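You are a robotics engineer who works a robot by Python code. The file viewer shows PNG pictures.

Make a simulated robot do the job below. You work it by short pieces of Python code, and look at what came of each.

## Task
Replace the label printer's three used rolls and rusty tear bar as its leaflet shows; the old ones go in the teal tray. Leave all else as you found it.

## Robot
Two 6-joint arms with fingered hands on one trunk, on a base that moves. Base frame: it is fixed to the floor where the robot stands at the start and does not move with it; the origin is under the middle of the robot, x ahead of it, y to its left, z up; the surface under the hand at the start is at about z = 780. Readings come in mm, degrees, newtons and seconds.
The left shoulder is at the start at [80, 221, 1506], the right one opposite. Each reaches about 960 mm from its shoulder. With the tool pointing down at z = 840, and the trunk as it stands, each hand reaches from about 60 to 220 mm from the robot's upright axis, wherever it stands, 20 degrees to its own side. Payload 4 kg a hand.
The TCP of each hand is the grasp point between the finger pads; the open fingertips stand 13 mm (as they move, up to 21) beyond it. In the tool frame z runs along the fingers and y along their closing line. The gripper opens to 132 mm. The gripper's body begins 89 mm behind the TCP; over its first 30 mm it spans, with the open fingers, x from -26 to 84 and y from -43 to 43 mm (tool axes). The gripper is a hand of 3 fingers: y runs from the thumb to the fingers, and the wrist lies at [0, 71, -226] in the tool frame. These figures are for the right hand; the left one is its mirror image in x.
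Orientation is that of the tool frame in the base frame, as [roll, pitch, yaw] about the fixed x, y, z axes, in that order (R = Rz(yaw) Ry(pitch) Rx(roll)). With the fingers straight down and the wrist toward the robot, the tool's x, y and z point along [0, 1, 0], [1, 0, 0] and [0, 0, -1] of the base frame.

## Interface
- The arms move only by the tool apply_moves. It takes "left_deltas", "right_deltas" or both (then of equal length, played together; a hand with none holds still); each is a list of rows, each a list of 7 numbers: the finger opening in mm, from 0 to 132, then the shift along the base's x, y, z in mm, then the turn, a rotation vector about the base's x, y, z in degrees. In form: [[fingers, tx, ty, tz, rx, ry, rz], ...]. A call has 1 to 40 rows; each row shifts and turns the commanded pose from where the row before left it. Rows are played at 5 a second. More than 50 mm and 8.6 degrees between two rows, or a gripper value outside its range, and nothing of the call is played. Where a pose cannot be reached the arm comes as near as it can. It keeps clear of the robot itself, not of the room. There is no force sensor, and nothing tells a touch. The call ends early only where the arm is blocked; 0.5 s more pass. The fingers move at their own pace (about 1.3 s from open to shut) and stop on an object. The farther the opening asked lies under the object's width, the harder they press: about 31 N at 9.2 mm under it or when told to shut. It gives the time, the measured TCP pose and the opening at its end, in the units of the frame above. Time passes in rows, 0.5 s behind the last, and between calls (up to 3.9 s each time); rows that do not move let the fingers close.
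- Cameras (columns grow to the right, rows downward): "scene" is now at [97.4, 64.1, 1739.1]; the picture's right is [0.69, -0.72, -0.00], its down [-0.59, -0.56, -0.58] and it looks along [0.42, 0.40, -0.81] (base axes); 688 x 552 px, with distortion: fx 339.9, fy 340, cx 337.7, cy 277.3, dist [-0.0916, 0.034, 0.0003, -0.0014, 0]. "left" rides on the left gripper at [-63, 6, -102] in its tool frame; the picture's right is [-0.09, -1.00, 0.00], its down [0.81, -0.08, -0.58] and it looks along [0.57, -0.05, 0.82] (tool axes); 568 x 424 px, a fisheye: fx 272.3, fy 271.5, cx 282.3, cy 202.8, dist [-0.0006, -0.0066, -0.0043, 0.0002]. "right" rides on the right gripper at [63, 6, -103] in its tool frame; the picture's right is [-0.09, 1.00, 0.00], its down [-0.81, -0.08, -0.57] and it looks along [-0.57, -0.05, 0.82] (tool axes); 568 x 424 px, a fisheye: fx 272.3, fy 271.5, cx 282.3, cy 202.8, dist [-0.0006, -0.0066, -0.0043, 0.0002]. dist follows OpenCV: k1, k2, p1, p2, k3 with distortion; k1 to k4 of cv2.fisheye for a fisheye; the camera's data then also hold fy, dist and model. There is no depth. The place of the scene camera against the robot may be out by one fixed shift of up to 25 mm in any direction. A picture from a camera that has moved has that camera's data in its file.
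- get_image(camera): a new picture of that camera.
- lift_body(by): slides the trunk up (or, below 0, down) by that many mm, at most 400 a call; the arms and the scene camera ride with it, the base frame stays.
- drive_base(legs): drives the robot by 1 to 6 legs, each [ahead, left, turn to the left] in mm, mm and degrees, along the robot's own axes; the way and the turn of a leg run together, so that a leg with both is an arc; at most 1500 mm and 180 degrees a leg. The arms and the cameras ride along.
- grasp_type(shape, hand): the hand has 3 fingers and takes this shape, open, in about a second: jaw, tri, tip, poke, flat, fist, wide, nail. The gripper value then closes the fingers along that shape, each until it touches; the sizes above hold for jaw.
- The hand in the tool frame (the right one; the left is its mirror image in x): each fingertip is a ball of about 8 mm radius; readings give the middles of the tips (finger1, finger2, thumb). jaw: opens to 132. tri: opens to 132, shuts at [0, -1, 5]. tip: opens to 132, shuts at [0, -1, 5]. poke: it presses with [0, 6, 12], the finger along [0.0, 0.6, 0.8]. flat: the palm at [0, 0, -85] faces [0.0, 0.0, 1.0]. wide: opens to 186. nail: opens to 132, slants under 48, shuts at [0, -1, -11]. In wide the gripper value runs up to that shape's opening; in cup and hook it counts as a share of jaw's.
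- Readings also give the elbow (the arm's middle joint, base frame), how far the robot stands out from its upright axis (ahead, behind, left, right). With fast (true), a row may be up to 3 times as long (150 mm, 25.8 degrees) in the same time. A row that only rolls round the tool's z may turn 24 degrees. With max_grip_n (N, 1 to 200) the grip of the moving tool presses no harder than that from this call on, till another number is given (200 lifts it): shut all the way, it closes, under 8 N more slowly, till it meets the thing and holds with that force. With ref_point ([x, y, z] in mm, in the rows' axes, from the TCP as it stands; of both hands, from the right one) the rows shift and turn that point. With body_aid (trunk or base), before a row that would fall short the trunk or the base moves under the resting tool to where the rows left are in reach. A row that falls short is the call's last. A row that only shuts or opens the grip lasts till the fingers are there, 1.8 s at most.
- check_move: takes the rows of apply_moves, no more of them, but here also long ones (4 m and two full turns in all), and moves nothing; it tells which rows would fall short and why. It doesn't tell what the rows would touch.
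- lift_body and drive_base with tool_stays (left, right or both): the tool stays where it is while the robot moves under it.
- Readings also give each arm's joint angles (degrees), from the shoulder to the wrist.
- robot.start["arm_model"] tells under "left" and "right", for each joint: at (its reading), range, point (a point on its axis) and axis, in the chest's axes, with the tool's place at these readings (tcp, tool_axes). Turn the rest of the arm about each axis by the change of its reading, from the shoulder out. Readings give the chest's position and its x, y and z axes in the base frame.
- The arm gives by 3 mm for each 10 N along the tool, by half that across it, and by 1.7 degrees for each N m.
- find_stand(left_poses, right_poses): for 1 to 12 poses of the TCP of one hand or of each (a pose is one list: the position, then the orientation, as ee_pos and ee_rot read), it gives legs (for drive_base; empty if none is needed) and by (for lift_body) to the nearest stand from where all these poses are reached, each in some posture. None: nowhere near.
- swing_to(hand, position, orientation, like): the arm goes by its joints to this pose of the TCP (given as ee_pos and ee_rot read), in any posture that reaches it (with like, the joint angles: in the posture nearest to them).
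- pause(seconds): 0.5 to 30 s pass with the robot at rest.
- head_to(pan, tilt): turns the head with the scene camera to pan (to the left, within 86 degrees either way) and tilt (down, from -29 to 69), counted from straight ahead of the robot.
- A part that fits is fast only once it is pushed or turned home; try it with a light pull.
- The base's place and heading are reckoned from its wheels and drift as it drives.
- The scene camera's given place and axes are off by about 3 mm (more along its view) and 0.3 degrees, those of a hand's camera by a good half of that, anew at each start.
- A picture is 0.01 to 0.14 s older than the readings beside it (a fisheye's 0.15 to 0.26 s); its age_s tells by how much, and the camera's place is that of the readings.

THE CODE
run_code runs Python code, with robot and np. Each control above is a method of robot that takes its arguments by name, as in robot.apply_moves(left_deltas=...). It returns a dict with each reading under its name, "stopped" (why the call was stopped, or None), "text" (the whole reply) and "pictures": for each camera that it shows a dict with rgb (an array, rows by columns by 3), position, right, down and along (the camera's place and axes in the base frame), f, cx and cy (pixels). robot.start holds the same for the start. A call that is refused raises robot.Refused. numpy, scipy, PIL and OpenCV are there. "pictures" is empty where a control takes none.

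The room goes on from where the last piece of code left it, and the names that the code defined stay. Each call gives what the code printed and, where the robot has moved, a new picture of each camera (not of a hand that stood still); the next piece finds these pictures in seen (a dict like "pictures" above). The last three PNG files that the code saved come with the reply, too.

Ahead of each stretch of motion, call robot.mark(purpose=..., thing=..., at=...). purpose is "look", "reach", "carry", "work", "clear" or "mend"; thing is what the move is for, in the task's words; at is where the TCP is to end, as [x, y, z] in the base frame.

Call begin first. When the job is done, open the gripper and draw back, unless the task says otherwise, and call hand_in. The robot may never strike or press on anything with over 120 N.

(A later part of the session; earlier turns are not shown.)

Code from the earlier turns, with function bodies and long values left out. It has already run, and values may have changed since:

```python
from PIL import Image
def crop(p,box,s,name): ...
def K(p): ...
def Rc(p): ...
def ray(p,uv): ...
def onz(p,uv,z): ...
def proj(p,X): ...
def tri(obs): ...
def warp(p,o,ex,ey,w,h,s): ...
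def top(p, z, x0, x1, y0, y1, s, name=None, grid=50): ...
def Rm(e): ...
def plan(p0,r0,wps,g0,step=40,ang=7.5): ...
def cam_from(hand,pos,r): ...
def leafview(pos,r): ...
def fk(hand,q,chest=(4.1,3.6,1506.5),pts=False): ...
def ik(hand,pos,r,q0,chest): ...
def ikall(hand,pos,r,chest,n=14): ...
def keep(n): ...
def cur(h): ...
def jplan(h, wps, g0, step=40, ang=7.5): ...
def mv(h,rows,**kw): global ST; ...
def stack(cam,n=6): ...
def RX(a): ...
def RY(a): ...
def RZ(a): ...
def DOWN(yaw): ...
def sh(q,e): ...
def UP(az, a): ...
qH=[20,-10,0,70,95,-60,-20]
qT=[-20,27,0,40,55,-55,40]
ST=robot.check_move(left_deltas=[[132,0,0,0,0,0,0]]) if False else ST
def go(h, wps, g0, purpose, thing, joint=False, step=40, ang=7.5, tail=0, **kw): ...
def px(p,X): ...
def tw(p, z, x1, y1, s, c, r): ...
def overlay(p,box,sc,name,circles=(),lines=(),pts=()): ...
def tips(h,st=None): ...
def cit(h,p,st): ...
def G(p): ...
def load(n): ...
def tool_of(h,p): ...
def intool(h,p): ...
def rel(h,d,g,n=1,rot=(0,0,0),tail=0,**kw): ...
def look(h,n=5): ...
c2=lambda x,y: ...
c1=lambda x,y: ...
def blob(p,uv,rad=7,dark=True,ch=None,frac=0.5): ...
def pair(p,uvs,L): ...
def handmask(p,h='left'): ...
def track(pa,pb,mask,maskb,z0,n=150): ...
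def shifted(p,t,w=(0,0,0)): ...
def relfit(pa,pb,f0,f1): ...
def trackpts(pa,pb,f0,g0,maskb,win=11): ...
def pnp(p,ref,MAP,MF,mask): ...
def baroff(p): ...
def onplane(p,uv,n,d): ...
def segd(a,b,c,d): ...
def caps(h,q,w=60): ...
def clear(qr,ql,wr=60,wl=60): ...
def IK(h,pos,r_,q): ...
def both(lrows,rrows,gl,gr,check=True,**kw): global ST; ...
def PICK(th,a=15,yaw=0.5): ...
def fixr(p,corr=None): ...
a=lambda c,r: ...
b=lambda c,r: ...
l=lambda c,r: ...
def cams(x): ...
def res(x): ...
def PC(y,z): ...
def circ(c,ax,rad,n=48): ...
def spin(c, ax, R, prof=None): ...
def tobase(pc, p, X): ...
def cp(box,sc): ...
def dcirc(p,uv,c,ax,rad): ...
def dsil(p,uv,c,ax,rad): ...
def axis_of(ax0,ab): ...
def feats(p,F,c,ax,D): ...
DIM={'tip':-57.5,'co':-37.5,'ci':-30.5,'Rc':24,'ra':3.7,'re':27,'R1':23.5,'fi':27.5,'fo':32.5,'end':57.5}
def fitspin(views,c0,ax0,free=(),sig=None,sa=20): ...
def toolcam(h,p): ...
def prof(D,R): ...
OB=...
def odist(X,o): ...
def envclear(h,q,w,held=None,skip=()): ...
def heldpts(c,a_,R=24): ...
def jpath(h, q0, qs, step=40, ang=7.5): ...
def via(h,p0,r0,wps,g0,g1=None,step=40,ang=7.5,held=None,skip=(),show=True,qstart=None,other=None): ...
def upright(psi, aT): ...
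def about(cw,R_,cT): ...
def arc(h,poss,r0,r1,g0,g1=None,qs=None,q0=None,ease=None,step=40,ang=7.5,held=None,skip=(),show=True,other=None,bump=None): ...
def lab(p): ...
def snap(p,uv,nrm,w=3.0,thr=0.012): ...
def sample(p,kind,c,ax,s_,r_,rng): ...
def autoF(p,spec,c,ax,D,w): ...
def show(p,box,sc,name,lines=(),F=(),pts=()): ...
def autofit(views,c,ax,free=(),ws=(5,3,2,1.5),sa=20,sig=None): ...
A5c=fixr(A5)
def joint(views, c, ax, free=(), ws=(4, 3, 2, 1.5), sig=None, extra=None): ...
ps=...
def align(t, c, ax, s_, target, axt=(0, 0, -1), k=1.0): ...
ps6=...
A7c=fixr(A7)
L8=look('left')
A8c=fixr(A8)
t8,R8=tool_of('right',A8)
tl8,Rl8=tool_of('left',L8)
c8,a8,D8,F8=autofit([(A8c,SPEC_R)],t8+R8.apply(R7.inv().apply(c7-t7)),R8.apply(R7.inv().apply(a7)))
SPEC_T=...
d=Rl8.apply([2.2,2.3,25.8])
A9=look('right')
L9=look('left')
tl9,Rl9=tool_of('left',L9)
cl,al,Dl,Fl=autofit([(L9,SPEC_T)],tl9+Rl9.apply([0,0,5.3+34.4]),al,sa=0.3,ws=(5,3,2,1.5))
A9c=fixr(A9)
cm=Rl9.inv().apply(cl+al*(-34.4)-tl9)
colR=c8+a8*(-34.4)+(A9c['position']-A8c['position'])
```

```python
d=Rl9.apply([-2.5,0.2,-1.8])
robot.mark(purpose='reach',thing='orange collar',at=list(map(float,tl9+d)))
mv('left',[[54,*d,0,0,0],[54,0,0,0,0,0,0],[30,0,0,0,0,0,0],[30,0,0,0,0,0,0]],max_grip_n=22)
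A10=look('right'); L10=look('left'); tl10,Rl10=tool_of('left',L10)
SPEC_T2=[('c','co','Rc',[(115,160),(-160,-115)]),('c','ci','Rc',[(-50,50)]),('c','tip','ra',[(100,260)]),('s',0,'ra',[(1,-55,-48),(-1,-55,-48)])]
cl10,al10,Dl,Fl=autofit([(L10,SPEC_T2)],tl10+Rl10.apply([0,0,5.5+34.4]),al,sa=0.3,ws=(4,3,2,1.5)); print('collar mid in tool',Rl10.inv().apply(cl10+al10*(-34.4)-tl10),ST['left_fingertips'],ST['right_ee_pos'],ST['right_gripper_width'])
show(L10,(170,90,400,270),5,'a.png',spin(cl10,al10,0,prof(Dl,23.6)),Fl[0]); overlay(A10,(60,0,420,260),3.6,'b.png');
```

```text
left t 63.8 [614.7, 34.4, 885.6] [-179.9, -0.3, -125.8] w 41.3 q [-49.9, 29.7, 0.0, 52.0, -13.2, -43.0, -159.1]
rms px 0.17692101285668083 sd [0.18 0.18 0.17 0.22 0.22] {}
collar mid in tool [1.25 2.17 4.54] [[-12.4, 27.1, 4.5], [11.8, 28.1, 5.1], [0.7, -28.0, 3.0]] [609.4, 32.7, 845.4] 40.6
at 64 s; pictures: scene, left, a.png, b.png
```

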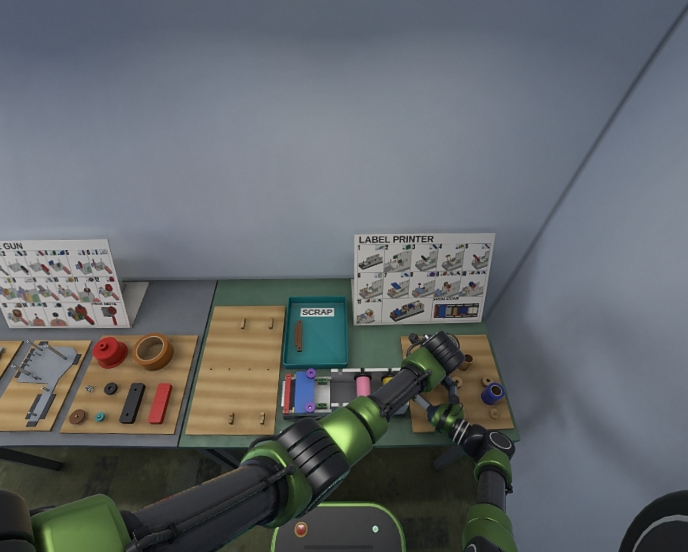

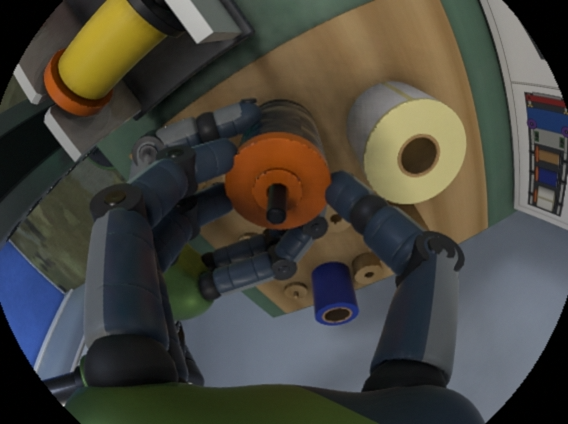

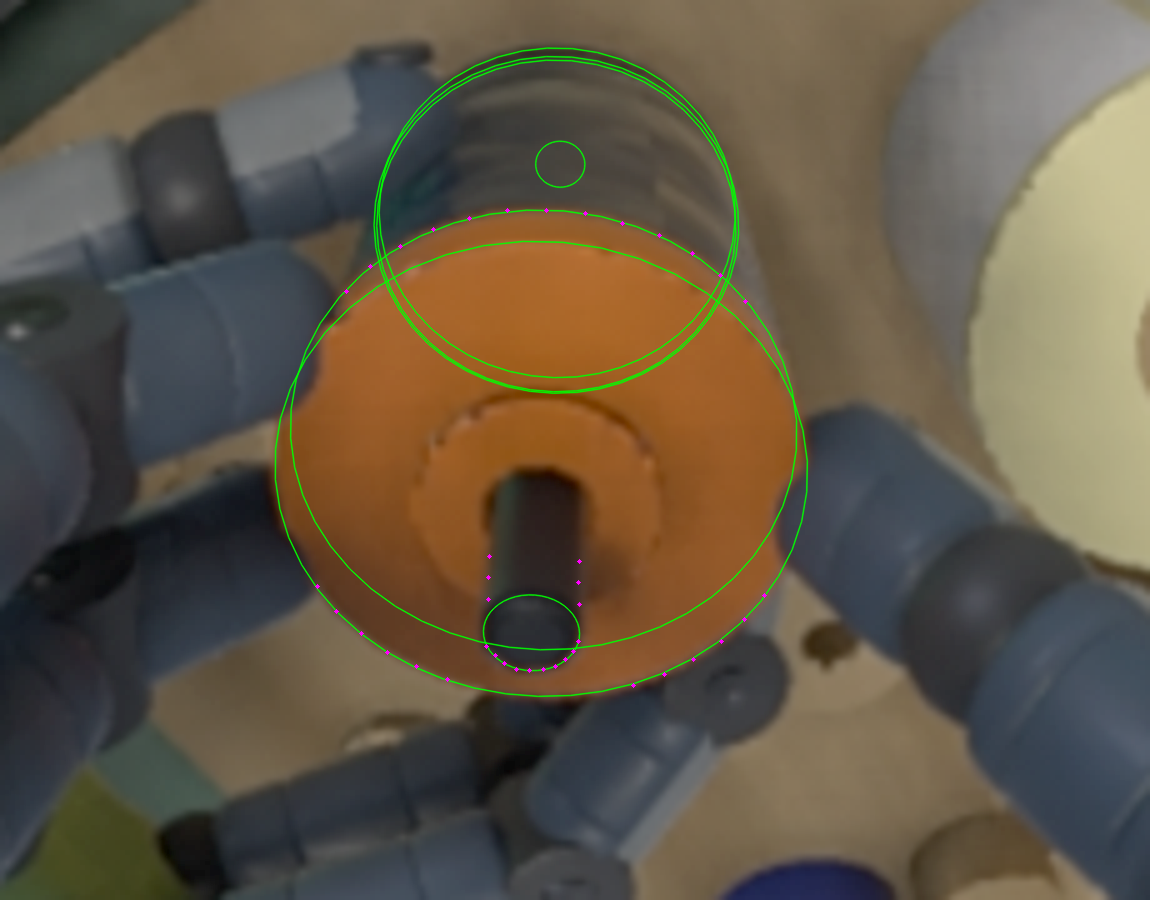

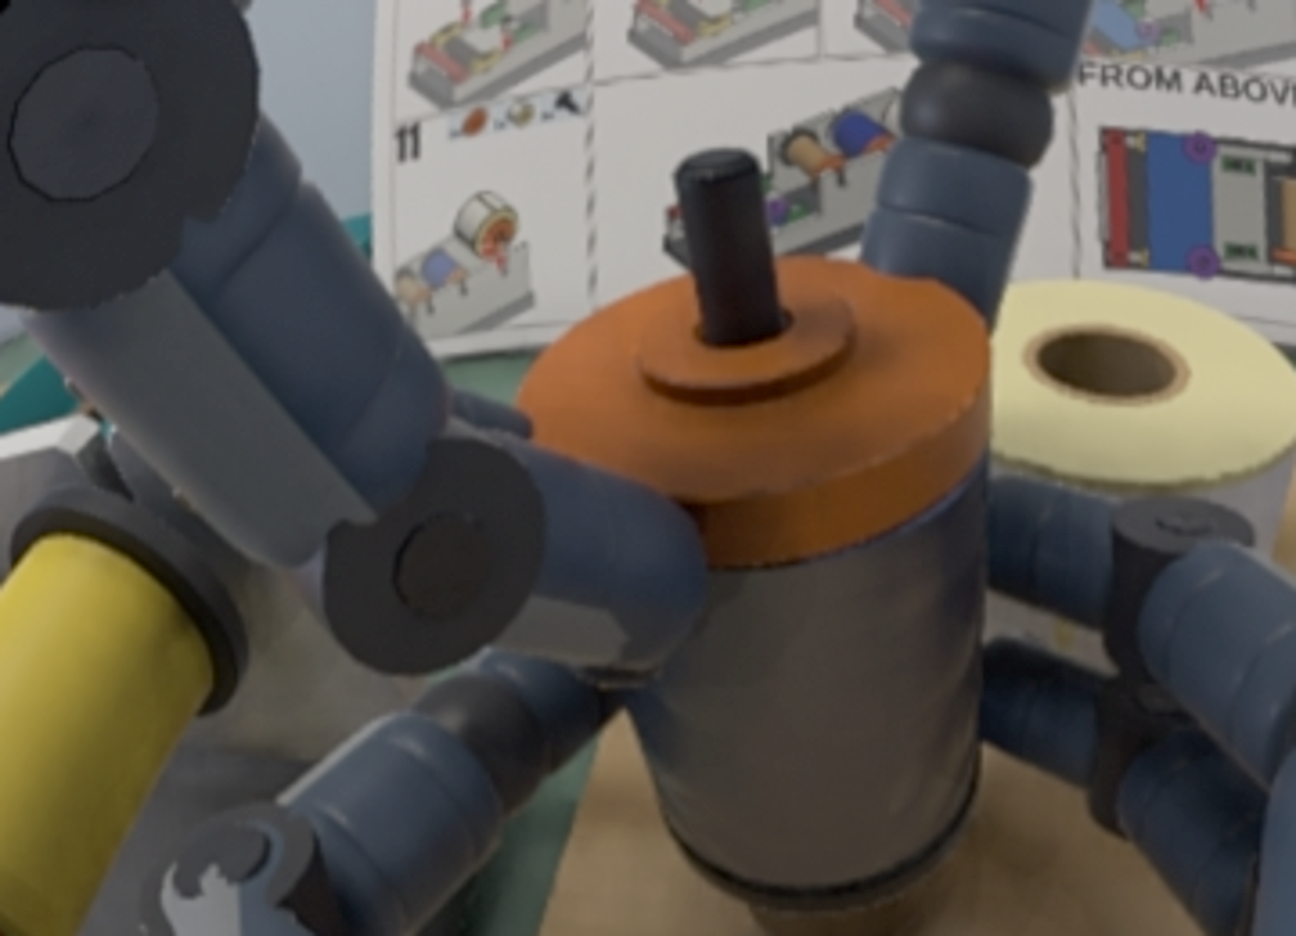

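```python
robot.mark(purpose='work',thing='orange collar',at=[614,34,895])
mv('left',[[30,0,0,1.5,0,0,0]]*6+[[30,0,0,0,0,0,0]])
A11=look('right'); L11=look('left'); print(ST['left_fingertips'],ST['right_ee_pos'],ST['right_ee_rot'],ST['right_gripper_width'])
overlay(L11,(170,90,400,270),5,'a.png'); overlay(A11,(60,0,420,280),3.6,'b.png');
```

```text
left t 65.3 [614.8, 35.0, 894.7] [-179.8, -0.3, -125.8] w 40.5 q [-49.8, 29.1, 0.0, 54.4, -12.7, -44.8, -159.8]
[[-12.4, 27.1, 4.5], [11.8, 28.1, 5.1], [0.7, -28.0, 3.0]] [609.9, 32.5, 845.4] [-178.6, -75.3, 8.8] 40.6
at 65 s; pictures: scene, left, a.png, b.png
```

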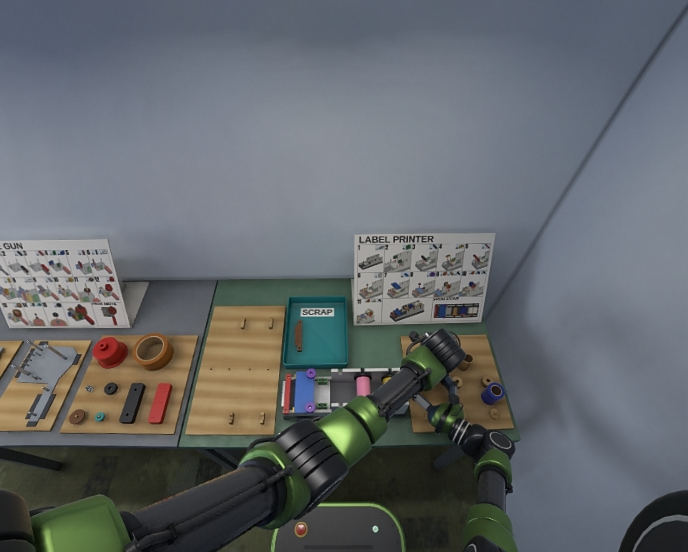

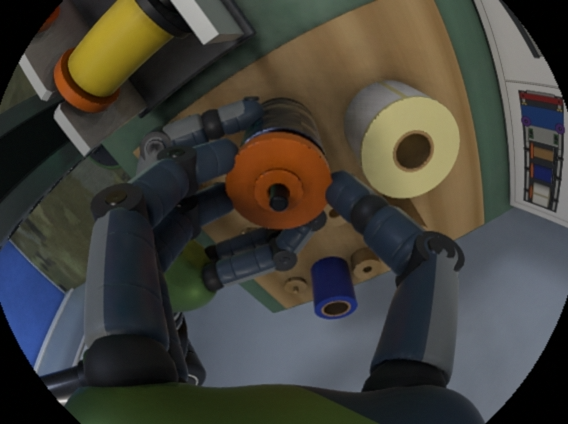

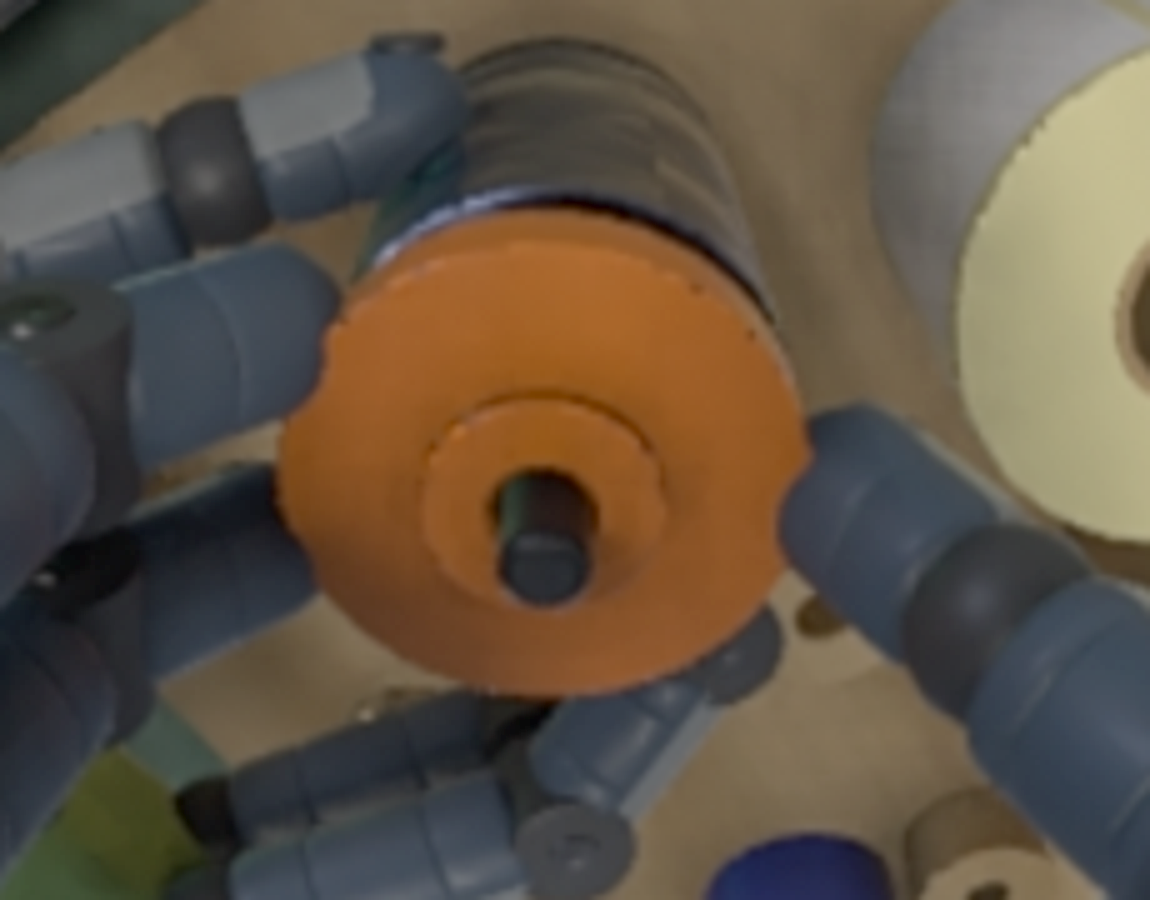

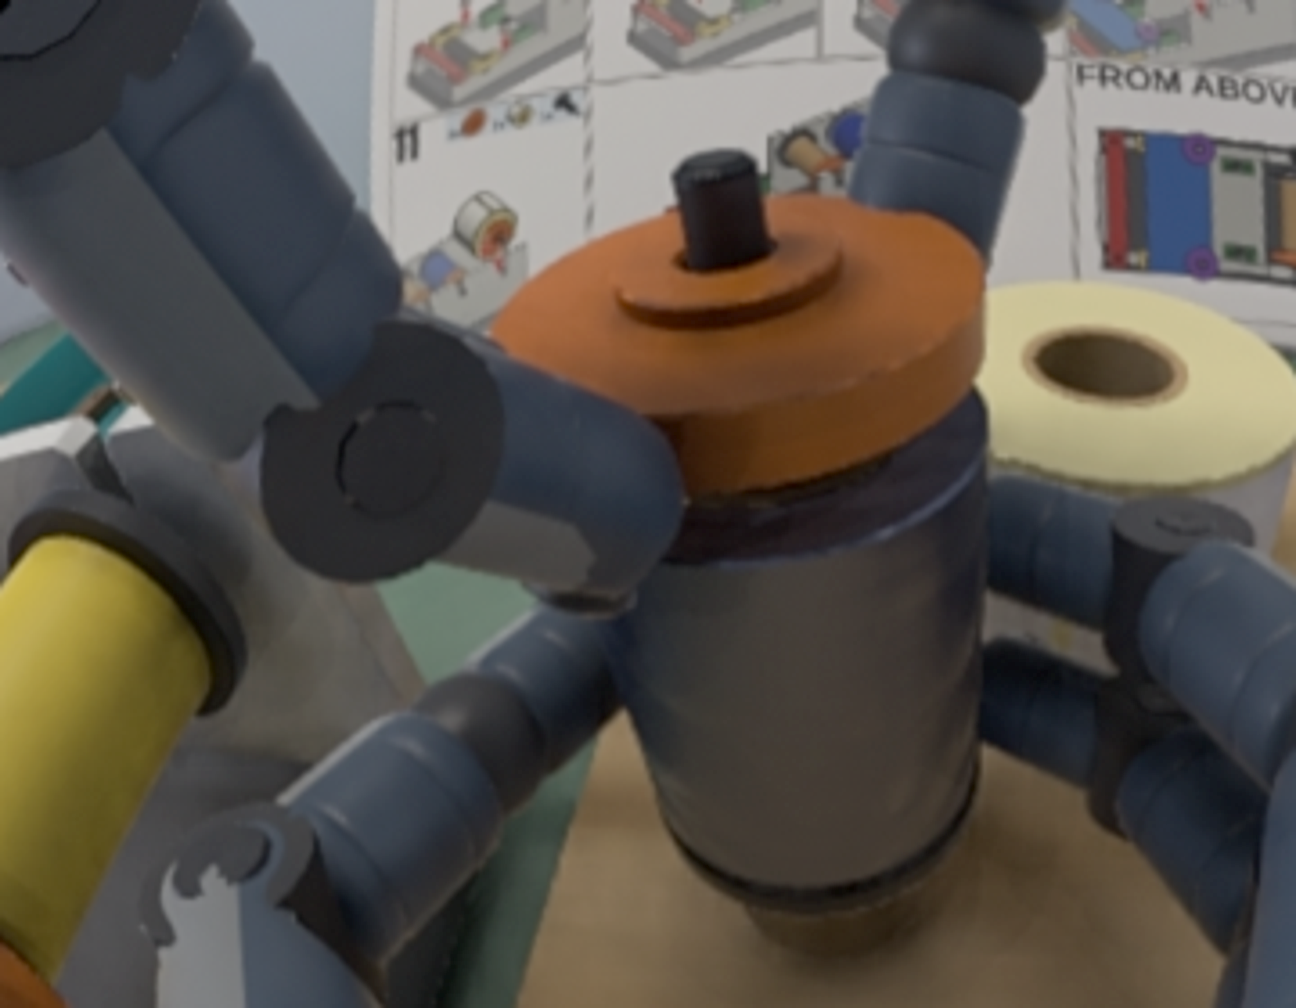

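```python
COL1={'pic':L10,'tool':(tl10,Rl10),'pic2':L11}
ch=tuple(ST['chest position'])
cT1=R8.inv().apply(c8-t8); aT1=R8.inv().apply(a8)
def rollpts(c,a_,R,s0=-29,s1=27): return np.vstack([circ(c+a_*s_,a_,R,16) for s_ in (s0,s1)])
for pos in ([725,300,815],[740,310,815],[780,300,815]):
  for az in (20,40,60):
    out=[]
    for a_ in (16,45,60,75,90,106):
        q_,e=IK('right',pos,UP(az,a_),qT); out.append((a_,int(e),int(q_[3]),int(q_[5]),envclear('right',q_,60,skip=('table',))[0][0]))
    print(pos,az,out)
```

```text
[725, 300, 815] 20 [(16, 3, 12, -53, -62), (45, 0, 52, -46, -14), (60, 0, 50, -55, -9), (75, 0, 37, -63, -9), (90, 18, 12, -64, -6), (106, 61, 12, -73, 14)]
[725, 300, 815] 40 [(16, 24, 12, -67, -49), (45, 0, 38, -66, -9), (60, 0, 37, -70, -7), (75, 3, 12, -68, -7), (90, 33, 12, -74, 2), (106, 74, 12, -81, 8)]
[725, 300, 815] 60 [(16, 56, 12, -80, -31), (45, 14, 12, -75, 0), (60, 12, 12, -76, 0), (75, 23, 12, -78, 1), (90, 47, 12, -82, 1), (106, 81, 12, -88, -9)]
[740, 310, 815] 20 [(16, 11, 12, -51, -62), (45, 0, 47, -45, -11), (60, 0, 44, -54, -4), (75, 0, 25, -59, 0), (90, 30, 12, -63, 2), (106, 73, 12, -72, 19)]
[740, 310, 815] 40 [(16, 32, 12, -65, -45), (45, 0, 29, -63, -4), (60, 0, 25, -66, -2), (75, 14, 12, -67, 3), (90, 45, 12, -73, 9), (106, 85, 12, -80, 16)]
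[740, 310, 815] 60 [(16, 64, 12, -78, -24), (45, 24, 12, -74, 10), (60, 22, 12, -75, 10), (75, 34, 12, -77, 11), (90, 58, 12, -81, 8), (106, 93, 12, -87, -2)]
[780, 300, 815] 20 [(16, 28, 12, -50, -45), (45, 0, 31, -45, -9), (60, 0, 23, -50, -9), (75, 19, 12, -55, -7), (90, 53, 12, -63, 12), (106, 96, 12, -71, 30)]
[780, 300, 815] 40 [(16, 50, 12, -65, -24), (45, 15, 12, -61, -6), (60, 19, 12, -63, -4), (75, 38, 12, -67, 3), (90, 68, 12, -73, 20), (106, 108, 12, -80, 35)]
[780, 300, 815] 60 [(16, 85, 12, -77, 0), (45, 48, 12, -74, 12), (60, 46, 12, -74, 9), (75, 58, 12, -77, 14), (90, 81, 12, -81, 27), (106, 115, 12, -86, 21)]
at 65 s; pictures: none, as the robot has not moved
```

```python
for pos,az,a_ in (([800,308,826],10,42),([810,308,826],10,40),([810,308,826],0,40),([820,308,826],10,35),([745,365,820],20,55),([745,365,820],10,60),([712,305,820],20,72),([712,305,820],10,72)):
    q_,e=IK('right',pos,UP(az,a_),qT); print(pos,az,a_,sh(q_,e),envclear('right',q_,62,skip=('table',)))
# new rolls from the hand pictures (right frame)
SPEC_N=lambda R,r:[('c',-28,R,[(-170,170)]),('c',-28,r,[(-170,170)]),('s',0,R,[(1,-25,10),(-1,-25,10)])]
print('label',tri([(ps6[0],(362,129)),(ps6[1],(342,280.5))]))
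print('core',tri([(A7c,(482,133)),(A5c,(457,173)),(ps[1],(331.5,318.5))]))
print('blue',tri([(A5c,(545,292)),(ps6[1],(272.5,345))]))
i1=top(A7c,843,540,760,-200,60,3,None,grid=20); i2=top(shifted(L8,[5,3.3,0]),843,540,760,-200,60,3,None,grid=20); Image.fromarray(np.hstack([i1,i2])).save('a.png')
```

```text
[800, 308, 826] 10 42 [-19, 27, 0, 32, 81, -34, 18] [(-2, 'f2a', 'trayR'), (11, 'f1a', 'trayR')]
[810, 308, 826] 10 40 [-19, 31, 0, 23, 90, -33, 6] [(-2, 'f2a', 'trayR'), (11, 'f1a', 'trayR')]
[810, 308, 826] 0 40 [-23, 29, 0, 26, 96, -22, 8] [(-1, 'f2a', 'trayR'), (10, 'f1a', 'trayR')]
[820, 308, 826] 10 35 [-19, 35, 0, 12, 106, -34, -14] ERR 7 [(-1, 'f2a', 'trayR'), (11, 'wrist', 'printer')]
[745, 365, 820] 20 55 [-24, 26, 0, 39, 59, -45, 44] [(20, 'link', 'printer'), (23, 'tha', 'trayL')]
[745, 365, 820] 10 60 [-26, 26, 0, 40, 53, -40, 61] [(20, 'tha', 'trayL'), (29, 'link', 'printer')]
[712, 305, 820] 20 72 [-19, 24, 0, 48, 46, -64, 64] [(-5, 'f2a', 'trayR'), (6, 'f1a', 'trayR')]
[712, 305, 820] 10 72 [-20, 21, 0, 52, 45, -57, 74] [(-5, 'f2a', 'trayR'), (2, 'f1a', 'trayR')]
label (array([690.55,  -9.73, 840.03]), [array([ 1. , -1.3]), array([-0.6, -0.8])])
core (array([670.29, -90.91, 842.36]), [array([ 1.5, -1.4]), array([-1.5,  1.9]), array([0.4, 0.2])])
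blue (array([ 573.29, -150.06,  838.56]), [array([-0.7,  0.9]), array([0.3, 0.4])])
at 65 s; pictures: a.png
```

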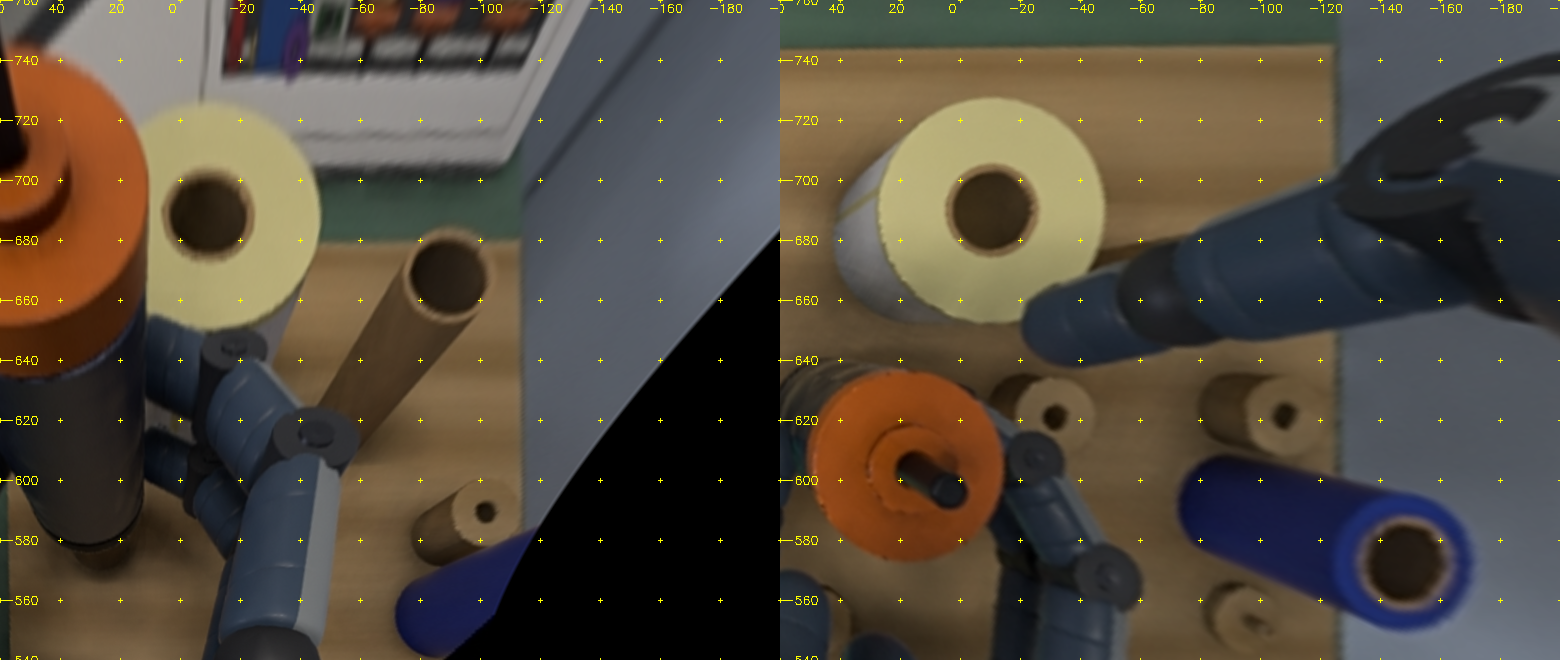

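```python
pl,rl=cur('left'); qr=np.array(ST['right_joint angles'])
WAIT=(np.array([560,290,960.]),DOWN(-105))
r1_=[[30,0,0,4,0,0,0],[30,0,0,6,0,0,0],[30,0,0,9,0,0,0],[30,0,0,14,0,0,0]]
r2_,QL=arc('left',[pl+[0,0,33],[608,60,950],[590,150,962],WAIT[0]],rl,WAIT[1],30,30,show=False,step=38,other=qr)
robot.mark(purpose='carry',thing='orange collar',at=list(WAIT[0]))
mv('left',r1_+r2_); print(ST['left_fingertips'])
A12=look('right')
robot.mark(purpose='work',thing='used ribbon roll',at=[610,32,857])
mv('right',[[30,0,0,3,0,0,0],[30,0,0,4,0,0,0],[30,0,0,5,0,0,0],[30,0,0,0,0,0,0]])
A13=look('right')
i1=overlay(A12,(190,20,380,300),4,None);i2=overlay(A13,(190,20,380,300),4,None);Image.fromarray(np.hstack([i1,i2])).save('a.png')
```

```text
left 8 rows; ik err 0.0 env (47, 'f1a', 'printer') arms (46, 'cam', 'f2a') j6 68 j7 162
left t 68.4 [557.4, 288.8, 962.7] [180.0, 0.4, -105.4] w 40.5 q [-33.9, -4.8, 0.0, 111.0, -13.2, -68.2, -160.7]
[[-12.4, 27.1, 4.5], [11.8, 28.1, 5.1], [0.7, -28.0, 3.0]]
right t 69.5 [610.0, 32.7, 858.0] [-178.6, -75.2, 8.8] w 40.6 q [32.8, -9.2, 0.0, 66.8, 83.9, -79.1, -21.2]
at 70 s; pictures: scene, right, left, a.png
```

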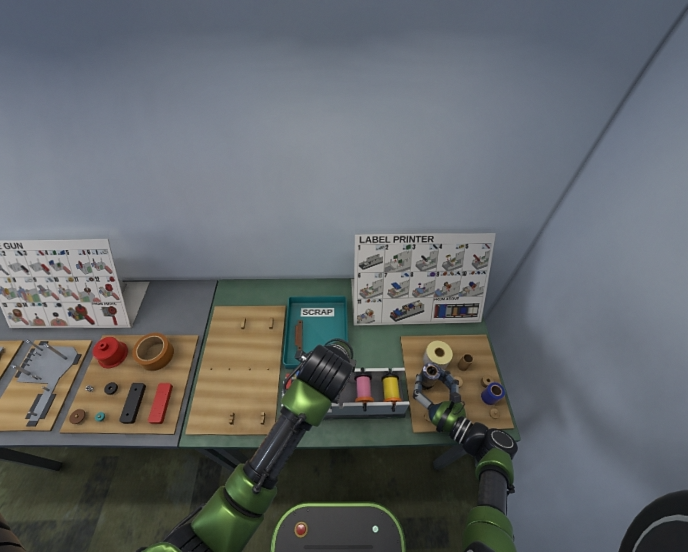

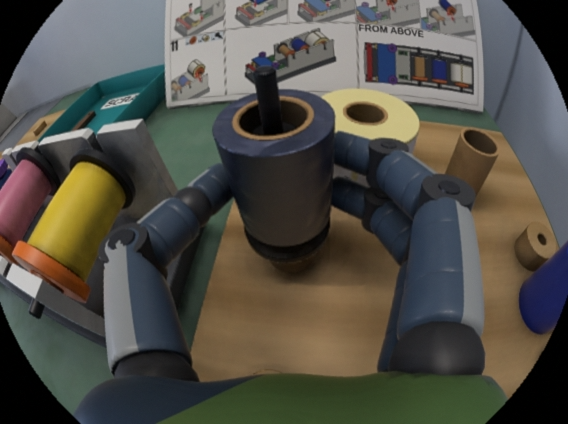

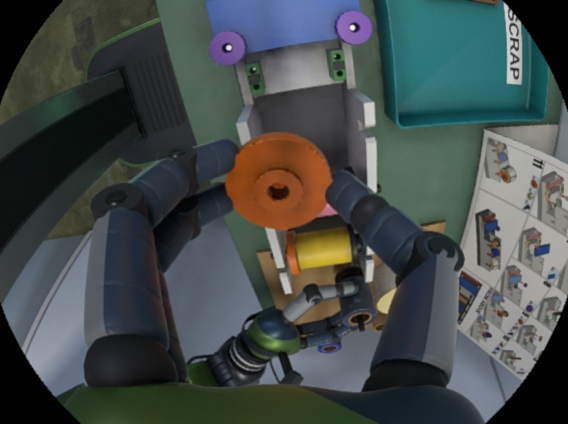

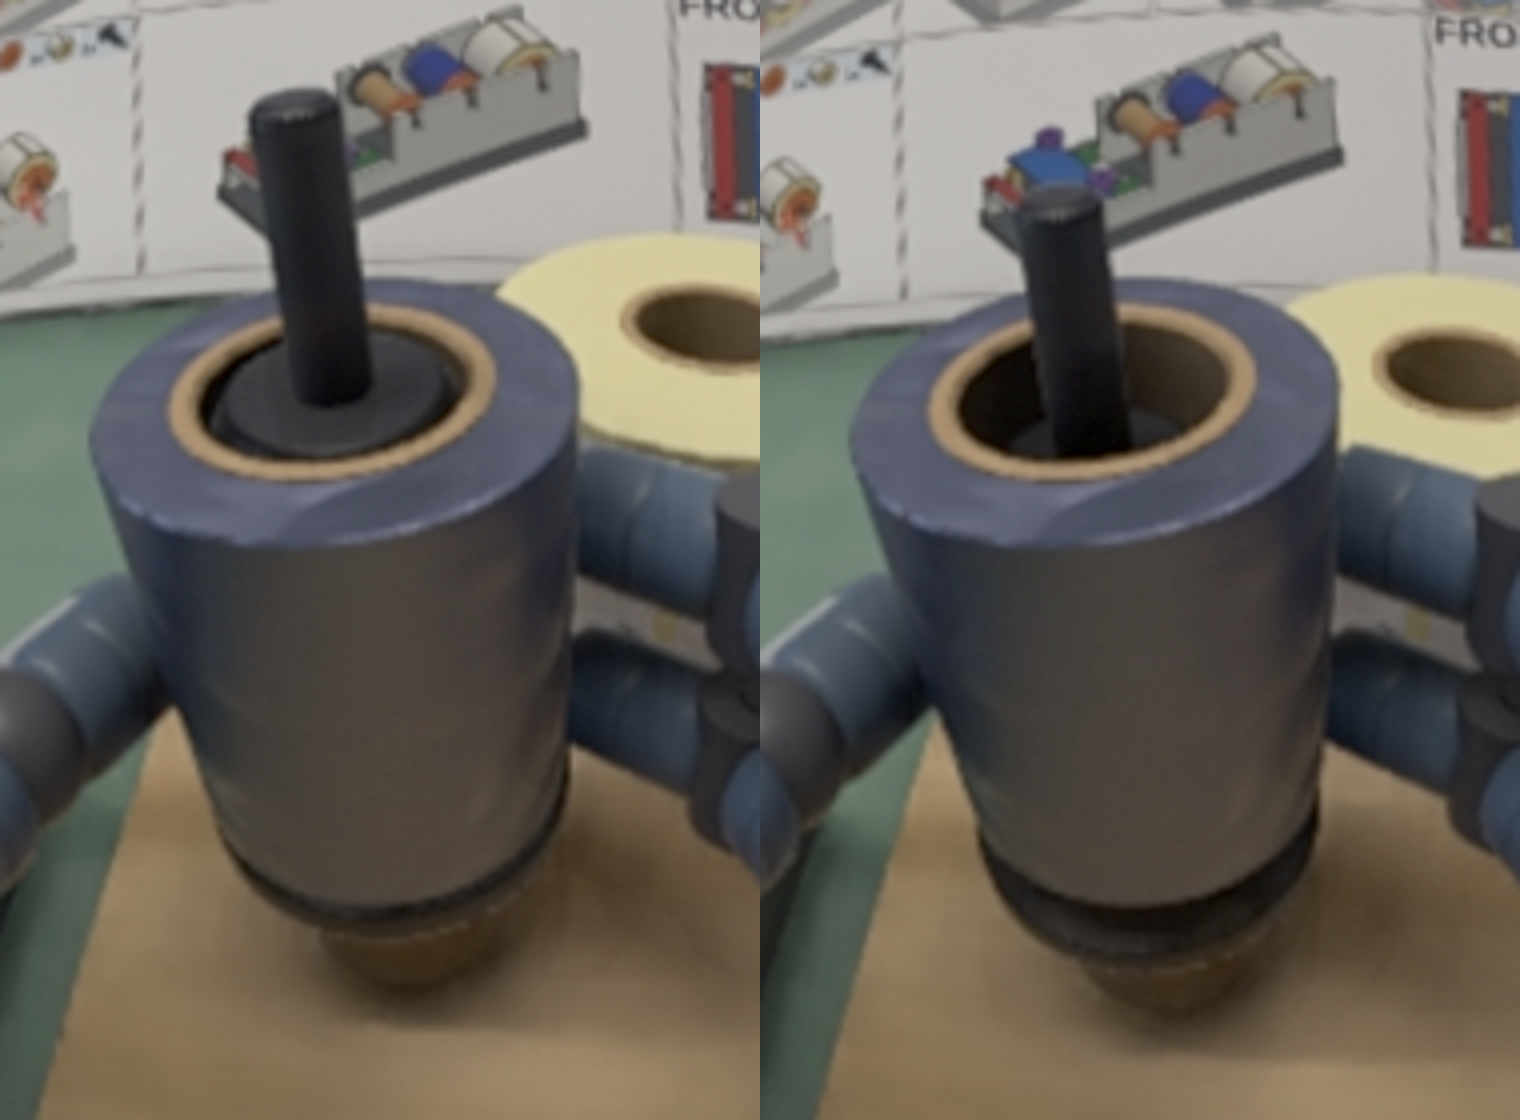

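```python
pr,rr_=cur('right'); ql=np.array(ST['left_joint angles'])
r1_=[[30,0,0,z_,0,0,0] for z_ in (8,12,16,22,27)]
RT=UP(15,42); tT=about([800,322,821.5],RT,cT1); print(tT)
OB['spindle']=('c',[615,35],5,906); OB['mand']=('c',[615,35],12,878); OB['flange']=('c',[615,35],24,820)
OB['label']=('c',[690,-10],38,843);OB['core']=('c',[669,-90],15,843);OB['blue']=('c',[573,-150],22.5,843);OB['h1']=('c',[615,35],16,806);OB['h2']=('c',[615,-58],16,806);OB['h3']=('c',[616,-151],16,806)
r2_,Q=arc('right',[pr+[0,0,85],[630,70,960],[700,190,955],[775,300,890],tT+[-4,-2,25],tT],rr_,RT,30,q0=qH,show=True,step=36,other=ql,held=rollpts(cT1,aT1,23.6),skip=('table',),ease=([0,.15,.8,1],[0,.1,.97,1]))
c=robot.check_move(right_deltas=r1_+r2_); print(c['text'])
```

```text
[795.77 319.73 823.41]
[624.  60. 958.] [25, -17, 0, 94, 81, -75, 0] (26, 'held', 'spindle') (151, 'thb', 'tha')
[641.  89. 960.] [18, -17, 0, 95, 80, -68, 5] (41, 'f2a', 'spindle') (119, 'thb', 'tha')
[658. 119. 959.] [10, -15, 0, 95, 77, -62, 11] (45, 'held', 'printer') (88, 'thb', 'tha')
[675. 149. 958.] [4, -13, 0, 95, 73, -57, 19] (50, 'held', 'printer') (61, 'thb', 'tha')
[692. 178. 956.] [-2, -9, 0, 94, 68, -55, 28] (59, 'held', 'printer') (40, 'thb', 'tha')
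[711. 207. 952.] [-6, -5, 0, 92, 62, -54, 36] (70, 'held', 'printer') (29, 'palm', 'thb')
[728. 234. 942.] [-10, -1, 0, 87, 59, -53, 42] (80, 'held', 'printer') (9, 'palm', 'thb')
[745. 260. 927.] [-13, 4, 0, 81, 57, -51, 45] (75, 'held', 'trayR') (0, 'link', 'thb')
[762. 283. 909.] [-15, 9, 0, 73, 57, -49, 45] (59, 'held', 'trayR') (-5, 'link', 'thb')
[778. 303. 886.] [-17, 14, 0, 62, 60, -45, 41] (46, 'held', 'trayR') (2, 'link', 'thb')
[790. 316. 857.] [-18, 20, 0, 48, 67, -41, 32] (32, 'f2a', 'trayR') (4, 'wrist', 'thb')
[796. 320. 823.] [-19, 29, 0, 28, 81, -38, 14] (12, 'f2a', 'trayR') (13, 'wrist', 'tha')
right 12 rows; ik err 0.0 env (12, 'f2a', 'trayR') arms (-5, 'link', 'thb') j6 75 j7 45
every row is in reach
right fingertips at the last pose, as now bent (base frame): [[813.0, 295.0, 828.0], [798.0, 292.0, 810.0], [790.0, 348.0, 820.0]]
at 70 s; pictures: scene
```

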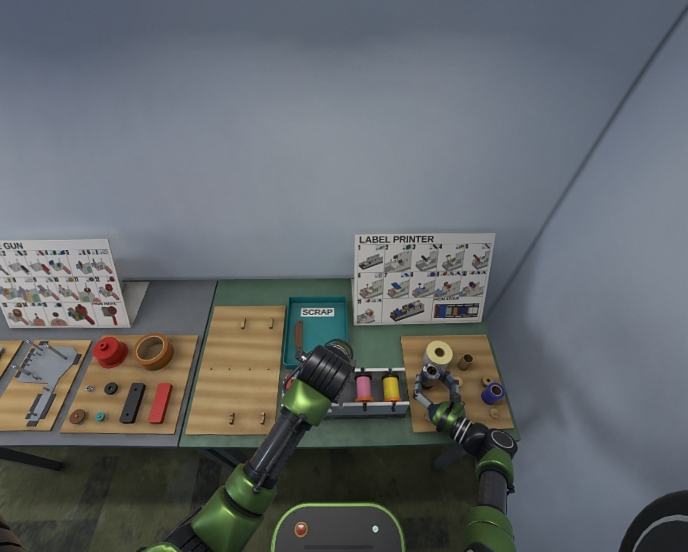

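```python
WAIT=(np.array([555,410,965.]),DOWN(-92)); pl,rl=cur('left')
lr,QL=arc('left',[pl,WAIT[0]],rl,WAIT[1],30,30,show=False,step=25)
print(min(clear(q_,QL[-1])[0] for q_ in Q))
robot.mark(purpose='carry',thing='used ribbon roll',at=list(map(float,tT)))
both(lr,r1_+r2_,30,30)
A14=look('right',3); L14=look('left',3)
```

```text
left 5 rows; ik err 0.0 env (58, 'f2a', 'printer') arms  j6 68 j7 165
(101, 'link', 'thb')
left t 74.3 [557.6, 410.5, 963.2] [179.9, 0.1, -92.1] w 40.9 q [-17.1, -12.1, 0.0, 118.3, -10.6, -67.6, -164.2]
right t 74.3 [793.9, 320.9, 824.2] [179.5, -48.2, 15.4] w 40.6 q [-18.6, 26.8, 0.0, 31.4, 79.1, -38.1, 16.3]
at 74 s; pictures: scene, right, left
```

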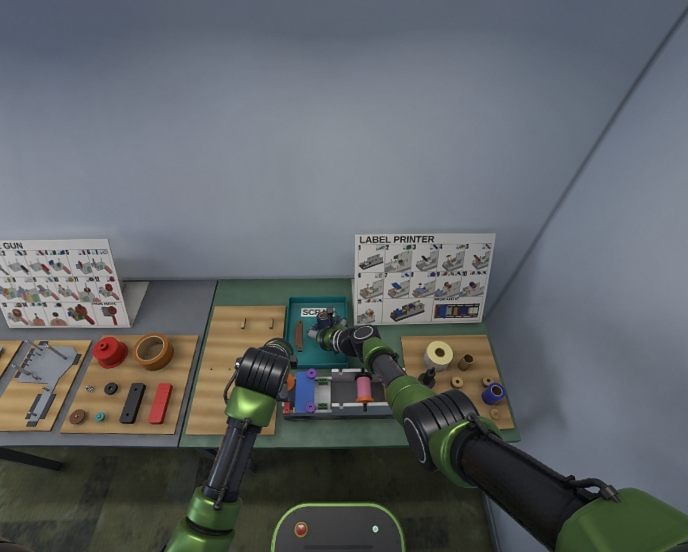

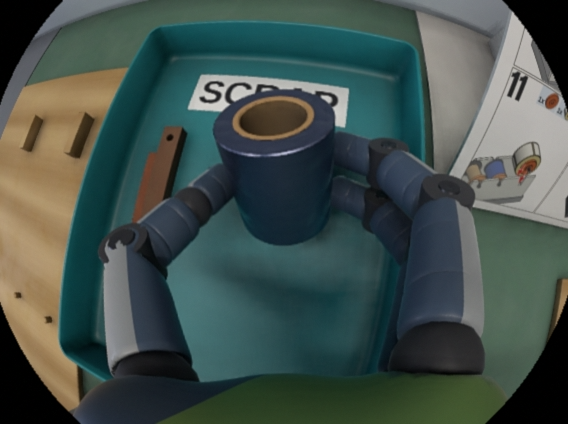

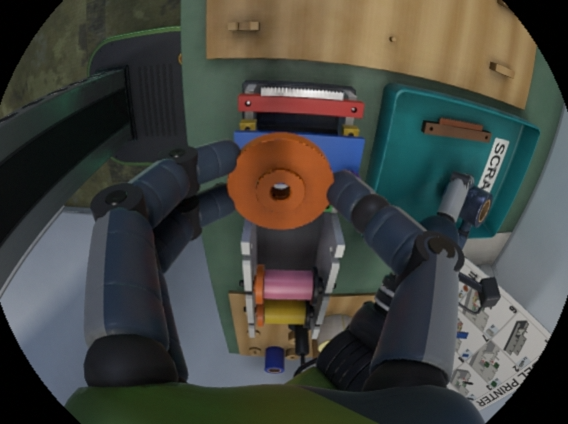

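```python
cN=np.array([3.0,0,4.5])
for psi in (-25,-20,-15,-10,-5,0):
    R_=UP(psi,15); t_=about([669,-90,812.7],R_,cN); q_,e=IK('right',t_,R_,qH); print(psi,t_,sh(q_,e),envclear('right',q_,50,skip=('core','table')),envclear('right',q_,50,skip=('core',))[0])
```

```text
-25 [664.36 -87.83 810.97] [26, 0, 0, 46, 118, -48, -39] [(-9, 'tha', 'label'), (-4, 'thb', 'label')] (-9, 'tha', 'label')
-20 [664.19 -88.25 810.97] [30, 2, 0, 45, 110, -54, -36] [(-8, 'tha', 'label'), (0, 'link', 'p2')] (-8, 'tha', 'label')
-15 [664.05 -88.67 810.97] [34, 4, 0, 42, 103, -60, -35] [(-5, 'tha', 'label'), (0, 'link', 'p2')] (-5, 'tha', 'label')
-10 [663.95 -89.11 810.97] [37, 6, 0, 39, 98, -66, -34] [(-3, 'tha', 'label'), (-2, 'f2a', 'h3')] (-3, 'tha', 'label')
-5 [663.9  -89.55 810.97] [39, 10, 0, 34, 93, -71, -35] [(-5, 'f2a', 'h3'), (-5, 'f2b', 'h3')] (-5, 'f2a', 'h3')
0 [663.88 -90.   810.97] [41, 15, 0, 26, 88, -76, -38] [(-7, 'f2b', 'blue'), (-5, 'f2a', 'h3')] (-7, 'f2b', 'blue')
at 74 s; pictures: none, as the robot has not moved
```

```python
def caps(h,q,w=60):
    pos,Rt,J=fk(h,q,tuple(ST['chest position']),True); sx=1 if h=='right' else -1; T=lambda x,y,z: pos+Rt@np.array([sx*x,y,z])
    C={'upper':(J[1],J[3],58),'fore':(J[3],J[5],48),'wrist':(J[5],J[5],62),'link':(J[5],T(0,10,-150),42),'palm':(T(0,-16,-110),T(0,16,-110),28),'cam':(T(63,6,-110),T(30,6,-140),24)}
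    k=np.interp(w,[20,54,100,132],[46,53,59,58]); m_=np.interp(w,[20,54,100,132],[33,46,62,65])
    for nm,x,sg in (('f1',12,1),('f2',-12,1),('th',0,-1)):
        r0=8.5 if nm=='th' else 7.7
        C[nm+'a']=(T(x,sg*(w/2+8),4.5),T(x,sg*m_,-19),r0); C[nm+'m']=(T(x,sg*m_,-19),T(x,sg*k,-50),10); C[nm+'b']=(T(x,sg*k,-50),T(x,sg*32,-95),11)
    return C
for k in ('p1','p2','p3'): OB[k]=('c',[521,{'p1':35,'p2':-58,'p3':-151}[k]],12,802)
for a_ in (15,20):
 for psi in (-25,-20,-15,-10,-5):
    R_=UP(psi,a_); t_=about([669,-91.5,815.5],R_,cN); q_,e=IK('right',t_,R_,qH); print(a_,psi,t_,sh(q_,e),envclear('right',q_,40,skip=('core','table')),envclear('right',q_,40,skip=('core','label'))[0])
```

```text
15 -25 [664.36 -89.33 813.77] [26, 0, 0, 48, 117, -48, -38] [(-9, 'thm', 'label'), (-7, 'tha', 'label')] (6, 'f2a', 'table')
15 -20 [664.19 -89.75 813.77] [30, 1, 0, 46, 109, -54, -35] [(-6, 'thm', 'label'), (-4, 'tha', 'label')] (6, 'f2a', 'table')
15 -15 [664.05 -90.17 813.77] [34, 3, 0, 44, 103, -60, -34] [(-2, 'thm', 'label'), (-1, 'tha', 'label')] (6, 'f2a', 'table')
15 -10 [663.95 -90.61 813.77] [37, 6, 0, 40, 97, -66, -33] [(1, 'thm', 'label'), (2, 'f2m', 'h3')] (2, 'f2m', 'h3')
15 -5 [663.9  -91.05 813.77] [39, 9, 0, 36, 92, -72, -34] [(-2, 'f2m', 'h3'), (-1, 'f2b', 'blue')] (-2, 'f2m', 'h3')
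20 -25 [664.24 -89.28 814.22] [26, -2, 0, 55, 108, -44, -26] [(-9, 'thm', 'label'), (-8, 'tha', 'label')] (7, 'f2a', 'table')
20 -20 [664.06 -89.7  814.22] [30, -1, 0, 54, 102, -51, -23] [(-6, 'thm', 'label'), (-5, 'tha', 'label')] (7, 'f2a', 'table')
20 -15 [663.92 -90.14 814.22] [33, 1, 0, 52, 96, -57, -22] [(-3, 'thm', 'label'), (-1, 'tha', 'label')] (7, 'f2a', 'table')
20 -10 [663.83 -90.59 814.22] [36, 3, 0, 49, 91, -63, -22] [(1, 'thm', 'label'), (2, 'tha', 'label')] (4, 'f2b', 'blue')
20 -5 [663.77 -91.04 814.22] [39, 6, 0, 45, 87, -69, -23] [(-1, 'f2b', 'blue'), (2, 'f2m', 'h3')] (-1, 'f2b', 'blue')
at 74 s; pictures: none, as the robot has not moved
```

```python
pr,rr_=cur('right'); ql=np.array(ST['left_joint angles'])
RN=UP(-11,17); tN=about([669,-91.5,815.5],RN,cN); pre=tN+[-2,0,56]
r1_=[[30,0,0,-2,0,0,0],[30,0,0,0,0,0,0],[64,0,0,0,0,0,0],[64,0,0,0,0,0,0]]
r2_,Q=arc('right',[pr+[0,0,-2],pr+[-14,-5,45],[735,225,935],[685,70,958],[668,-40,945],pre+[0,3,22],pre],rr_,RN,64,41,q0=ST['right_joint angles'],show=True,step=38,other=ql,skip=('table',),ease=([0,.1,.85,1],[0,.03,.98,1]))
c=robot.check_move(right_deltas=r1_+r2_); print(c['text'])
if 'short' not in c['text']:
    robot.mark(purpose='clear',thing='used ribbon roll',at=list(map(float,pr+[-14,-5,45])))
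    mv('right',r1_+r2_[:2]); T1=look('right',1); Image.fromarray(T1['rgb']).save('b.png')
```

```text
[784. 318. 857.] [-19, 19, 0, 50, 66, -41, 33] (28, 'f2a', 'trayR') (100, 'link', 'thm')
[771. 306. 888.] [-18, 12, 0, 65, 59, -43, 43] (52, 'f2a', 'trayR') (99, 'link', 'thm')
[757. 280. 910.] [-16, 7, 0, 75, 56, -46, 46] (70, 'palm', 'printer') (110, 'palm', 'thm')
[745. 250. 926.] [-14, 3, 0, 82, 55, -47, 47] (78, 'palm', 'printer') (128, 'palm', 'thb')
[732. 217. 937.] [-11, -2, 0, 88, 56, -46, 45] (79, 'f2b', 'printer') (146, 'thb', 'thm')
[719. 184. 945.] [-7, -6, 0, 92, 58, -45, 41] (75, 'f2b', 'printer') (168, 'thb', 'thm')
[707. 150. 951.] [-3, -10, 0, 95, 62, -44, 36] (71, 'f2b', 'printer') (194, 'thb', 'thm')
[696. 116. 956.] [1, -12, 0, 96, 66, -44, 30] (62, 'f2b', 'spindle') (223, 'thb', 'thm')
[687.  80. 958.] [7, -14, 0, 96, 71, -45, 23] (52, 'f2b', 'spindle') (255, 'thb', 'thb')
[680.  44. 957.] [13, -15, 0, 96, 76, -47, 16] (54, 'f2m', 'spindle') (288, 'thb', 'thm')
[675.   9. 954.] [19, -15, 0, 93, 79, -51, 10] (60, 'thm', 'spindle') (315, 'upper', 'fore')
[670. -27. 948.] [26, -14, 0, 90, 82, -55, 5] (48, 'thb', 'spindle') (309, 'upper', 'fore')
[665. -60. 933.] [32, -11, 0, 85, 83, -60, 1] (43, 'thb', 'spindle') (308, 'upper', 'fore')
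[662. -82. 905.] [36, -8, 0, 77, 85, -63, -6] (43, 'f2a', 'core') (313, 'upper', 'fore')
[662. -91. 870.] [37, -4, 0, 66, 88, -64, -14] (14, 'f2a', 'core') (320, 'upper', 'fore')
right 15 rows; ik err 0.0 env (14, 'f2a', 'core') arms (99, 'link', 'thm') j6 64 j7 47
every row is in reach
right fingertips at the last pose, as now bent (base frame): [[666.0, -121.0, 878.0], [659.0, -119.0, 855.0], [672.0, -64.0, 867.0]]
right t 77.0 [770.0, 304.2, 887.4] [179.2, -49.2, 14.1] w 60.3 q [-18.2, 12.0, 0.0, 65.5, 58.8, -43.7, 43.0]
at 77 s; pictures: scene, right, b.png
```

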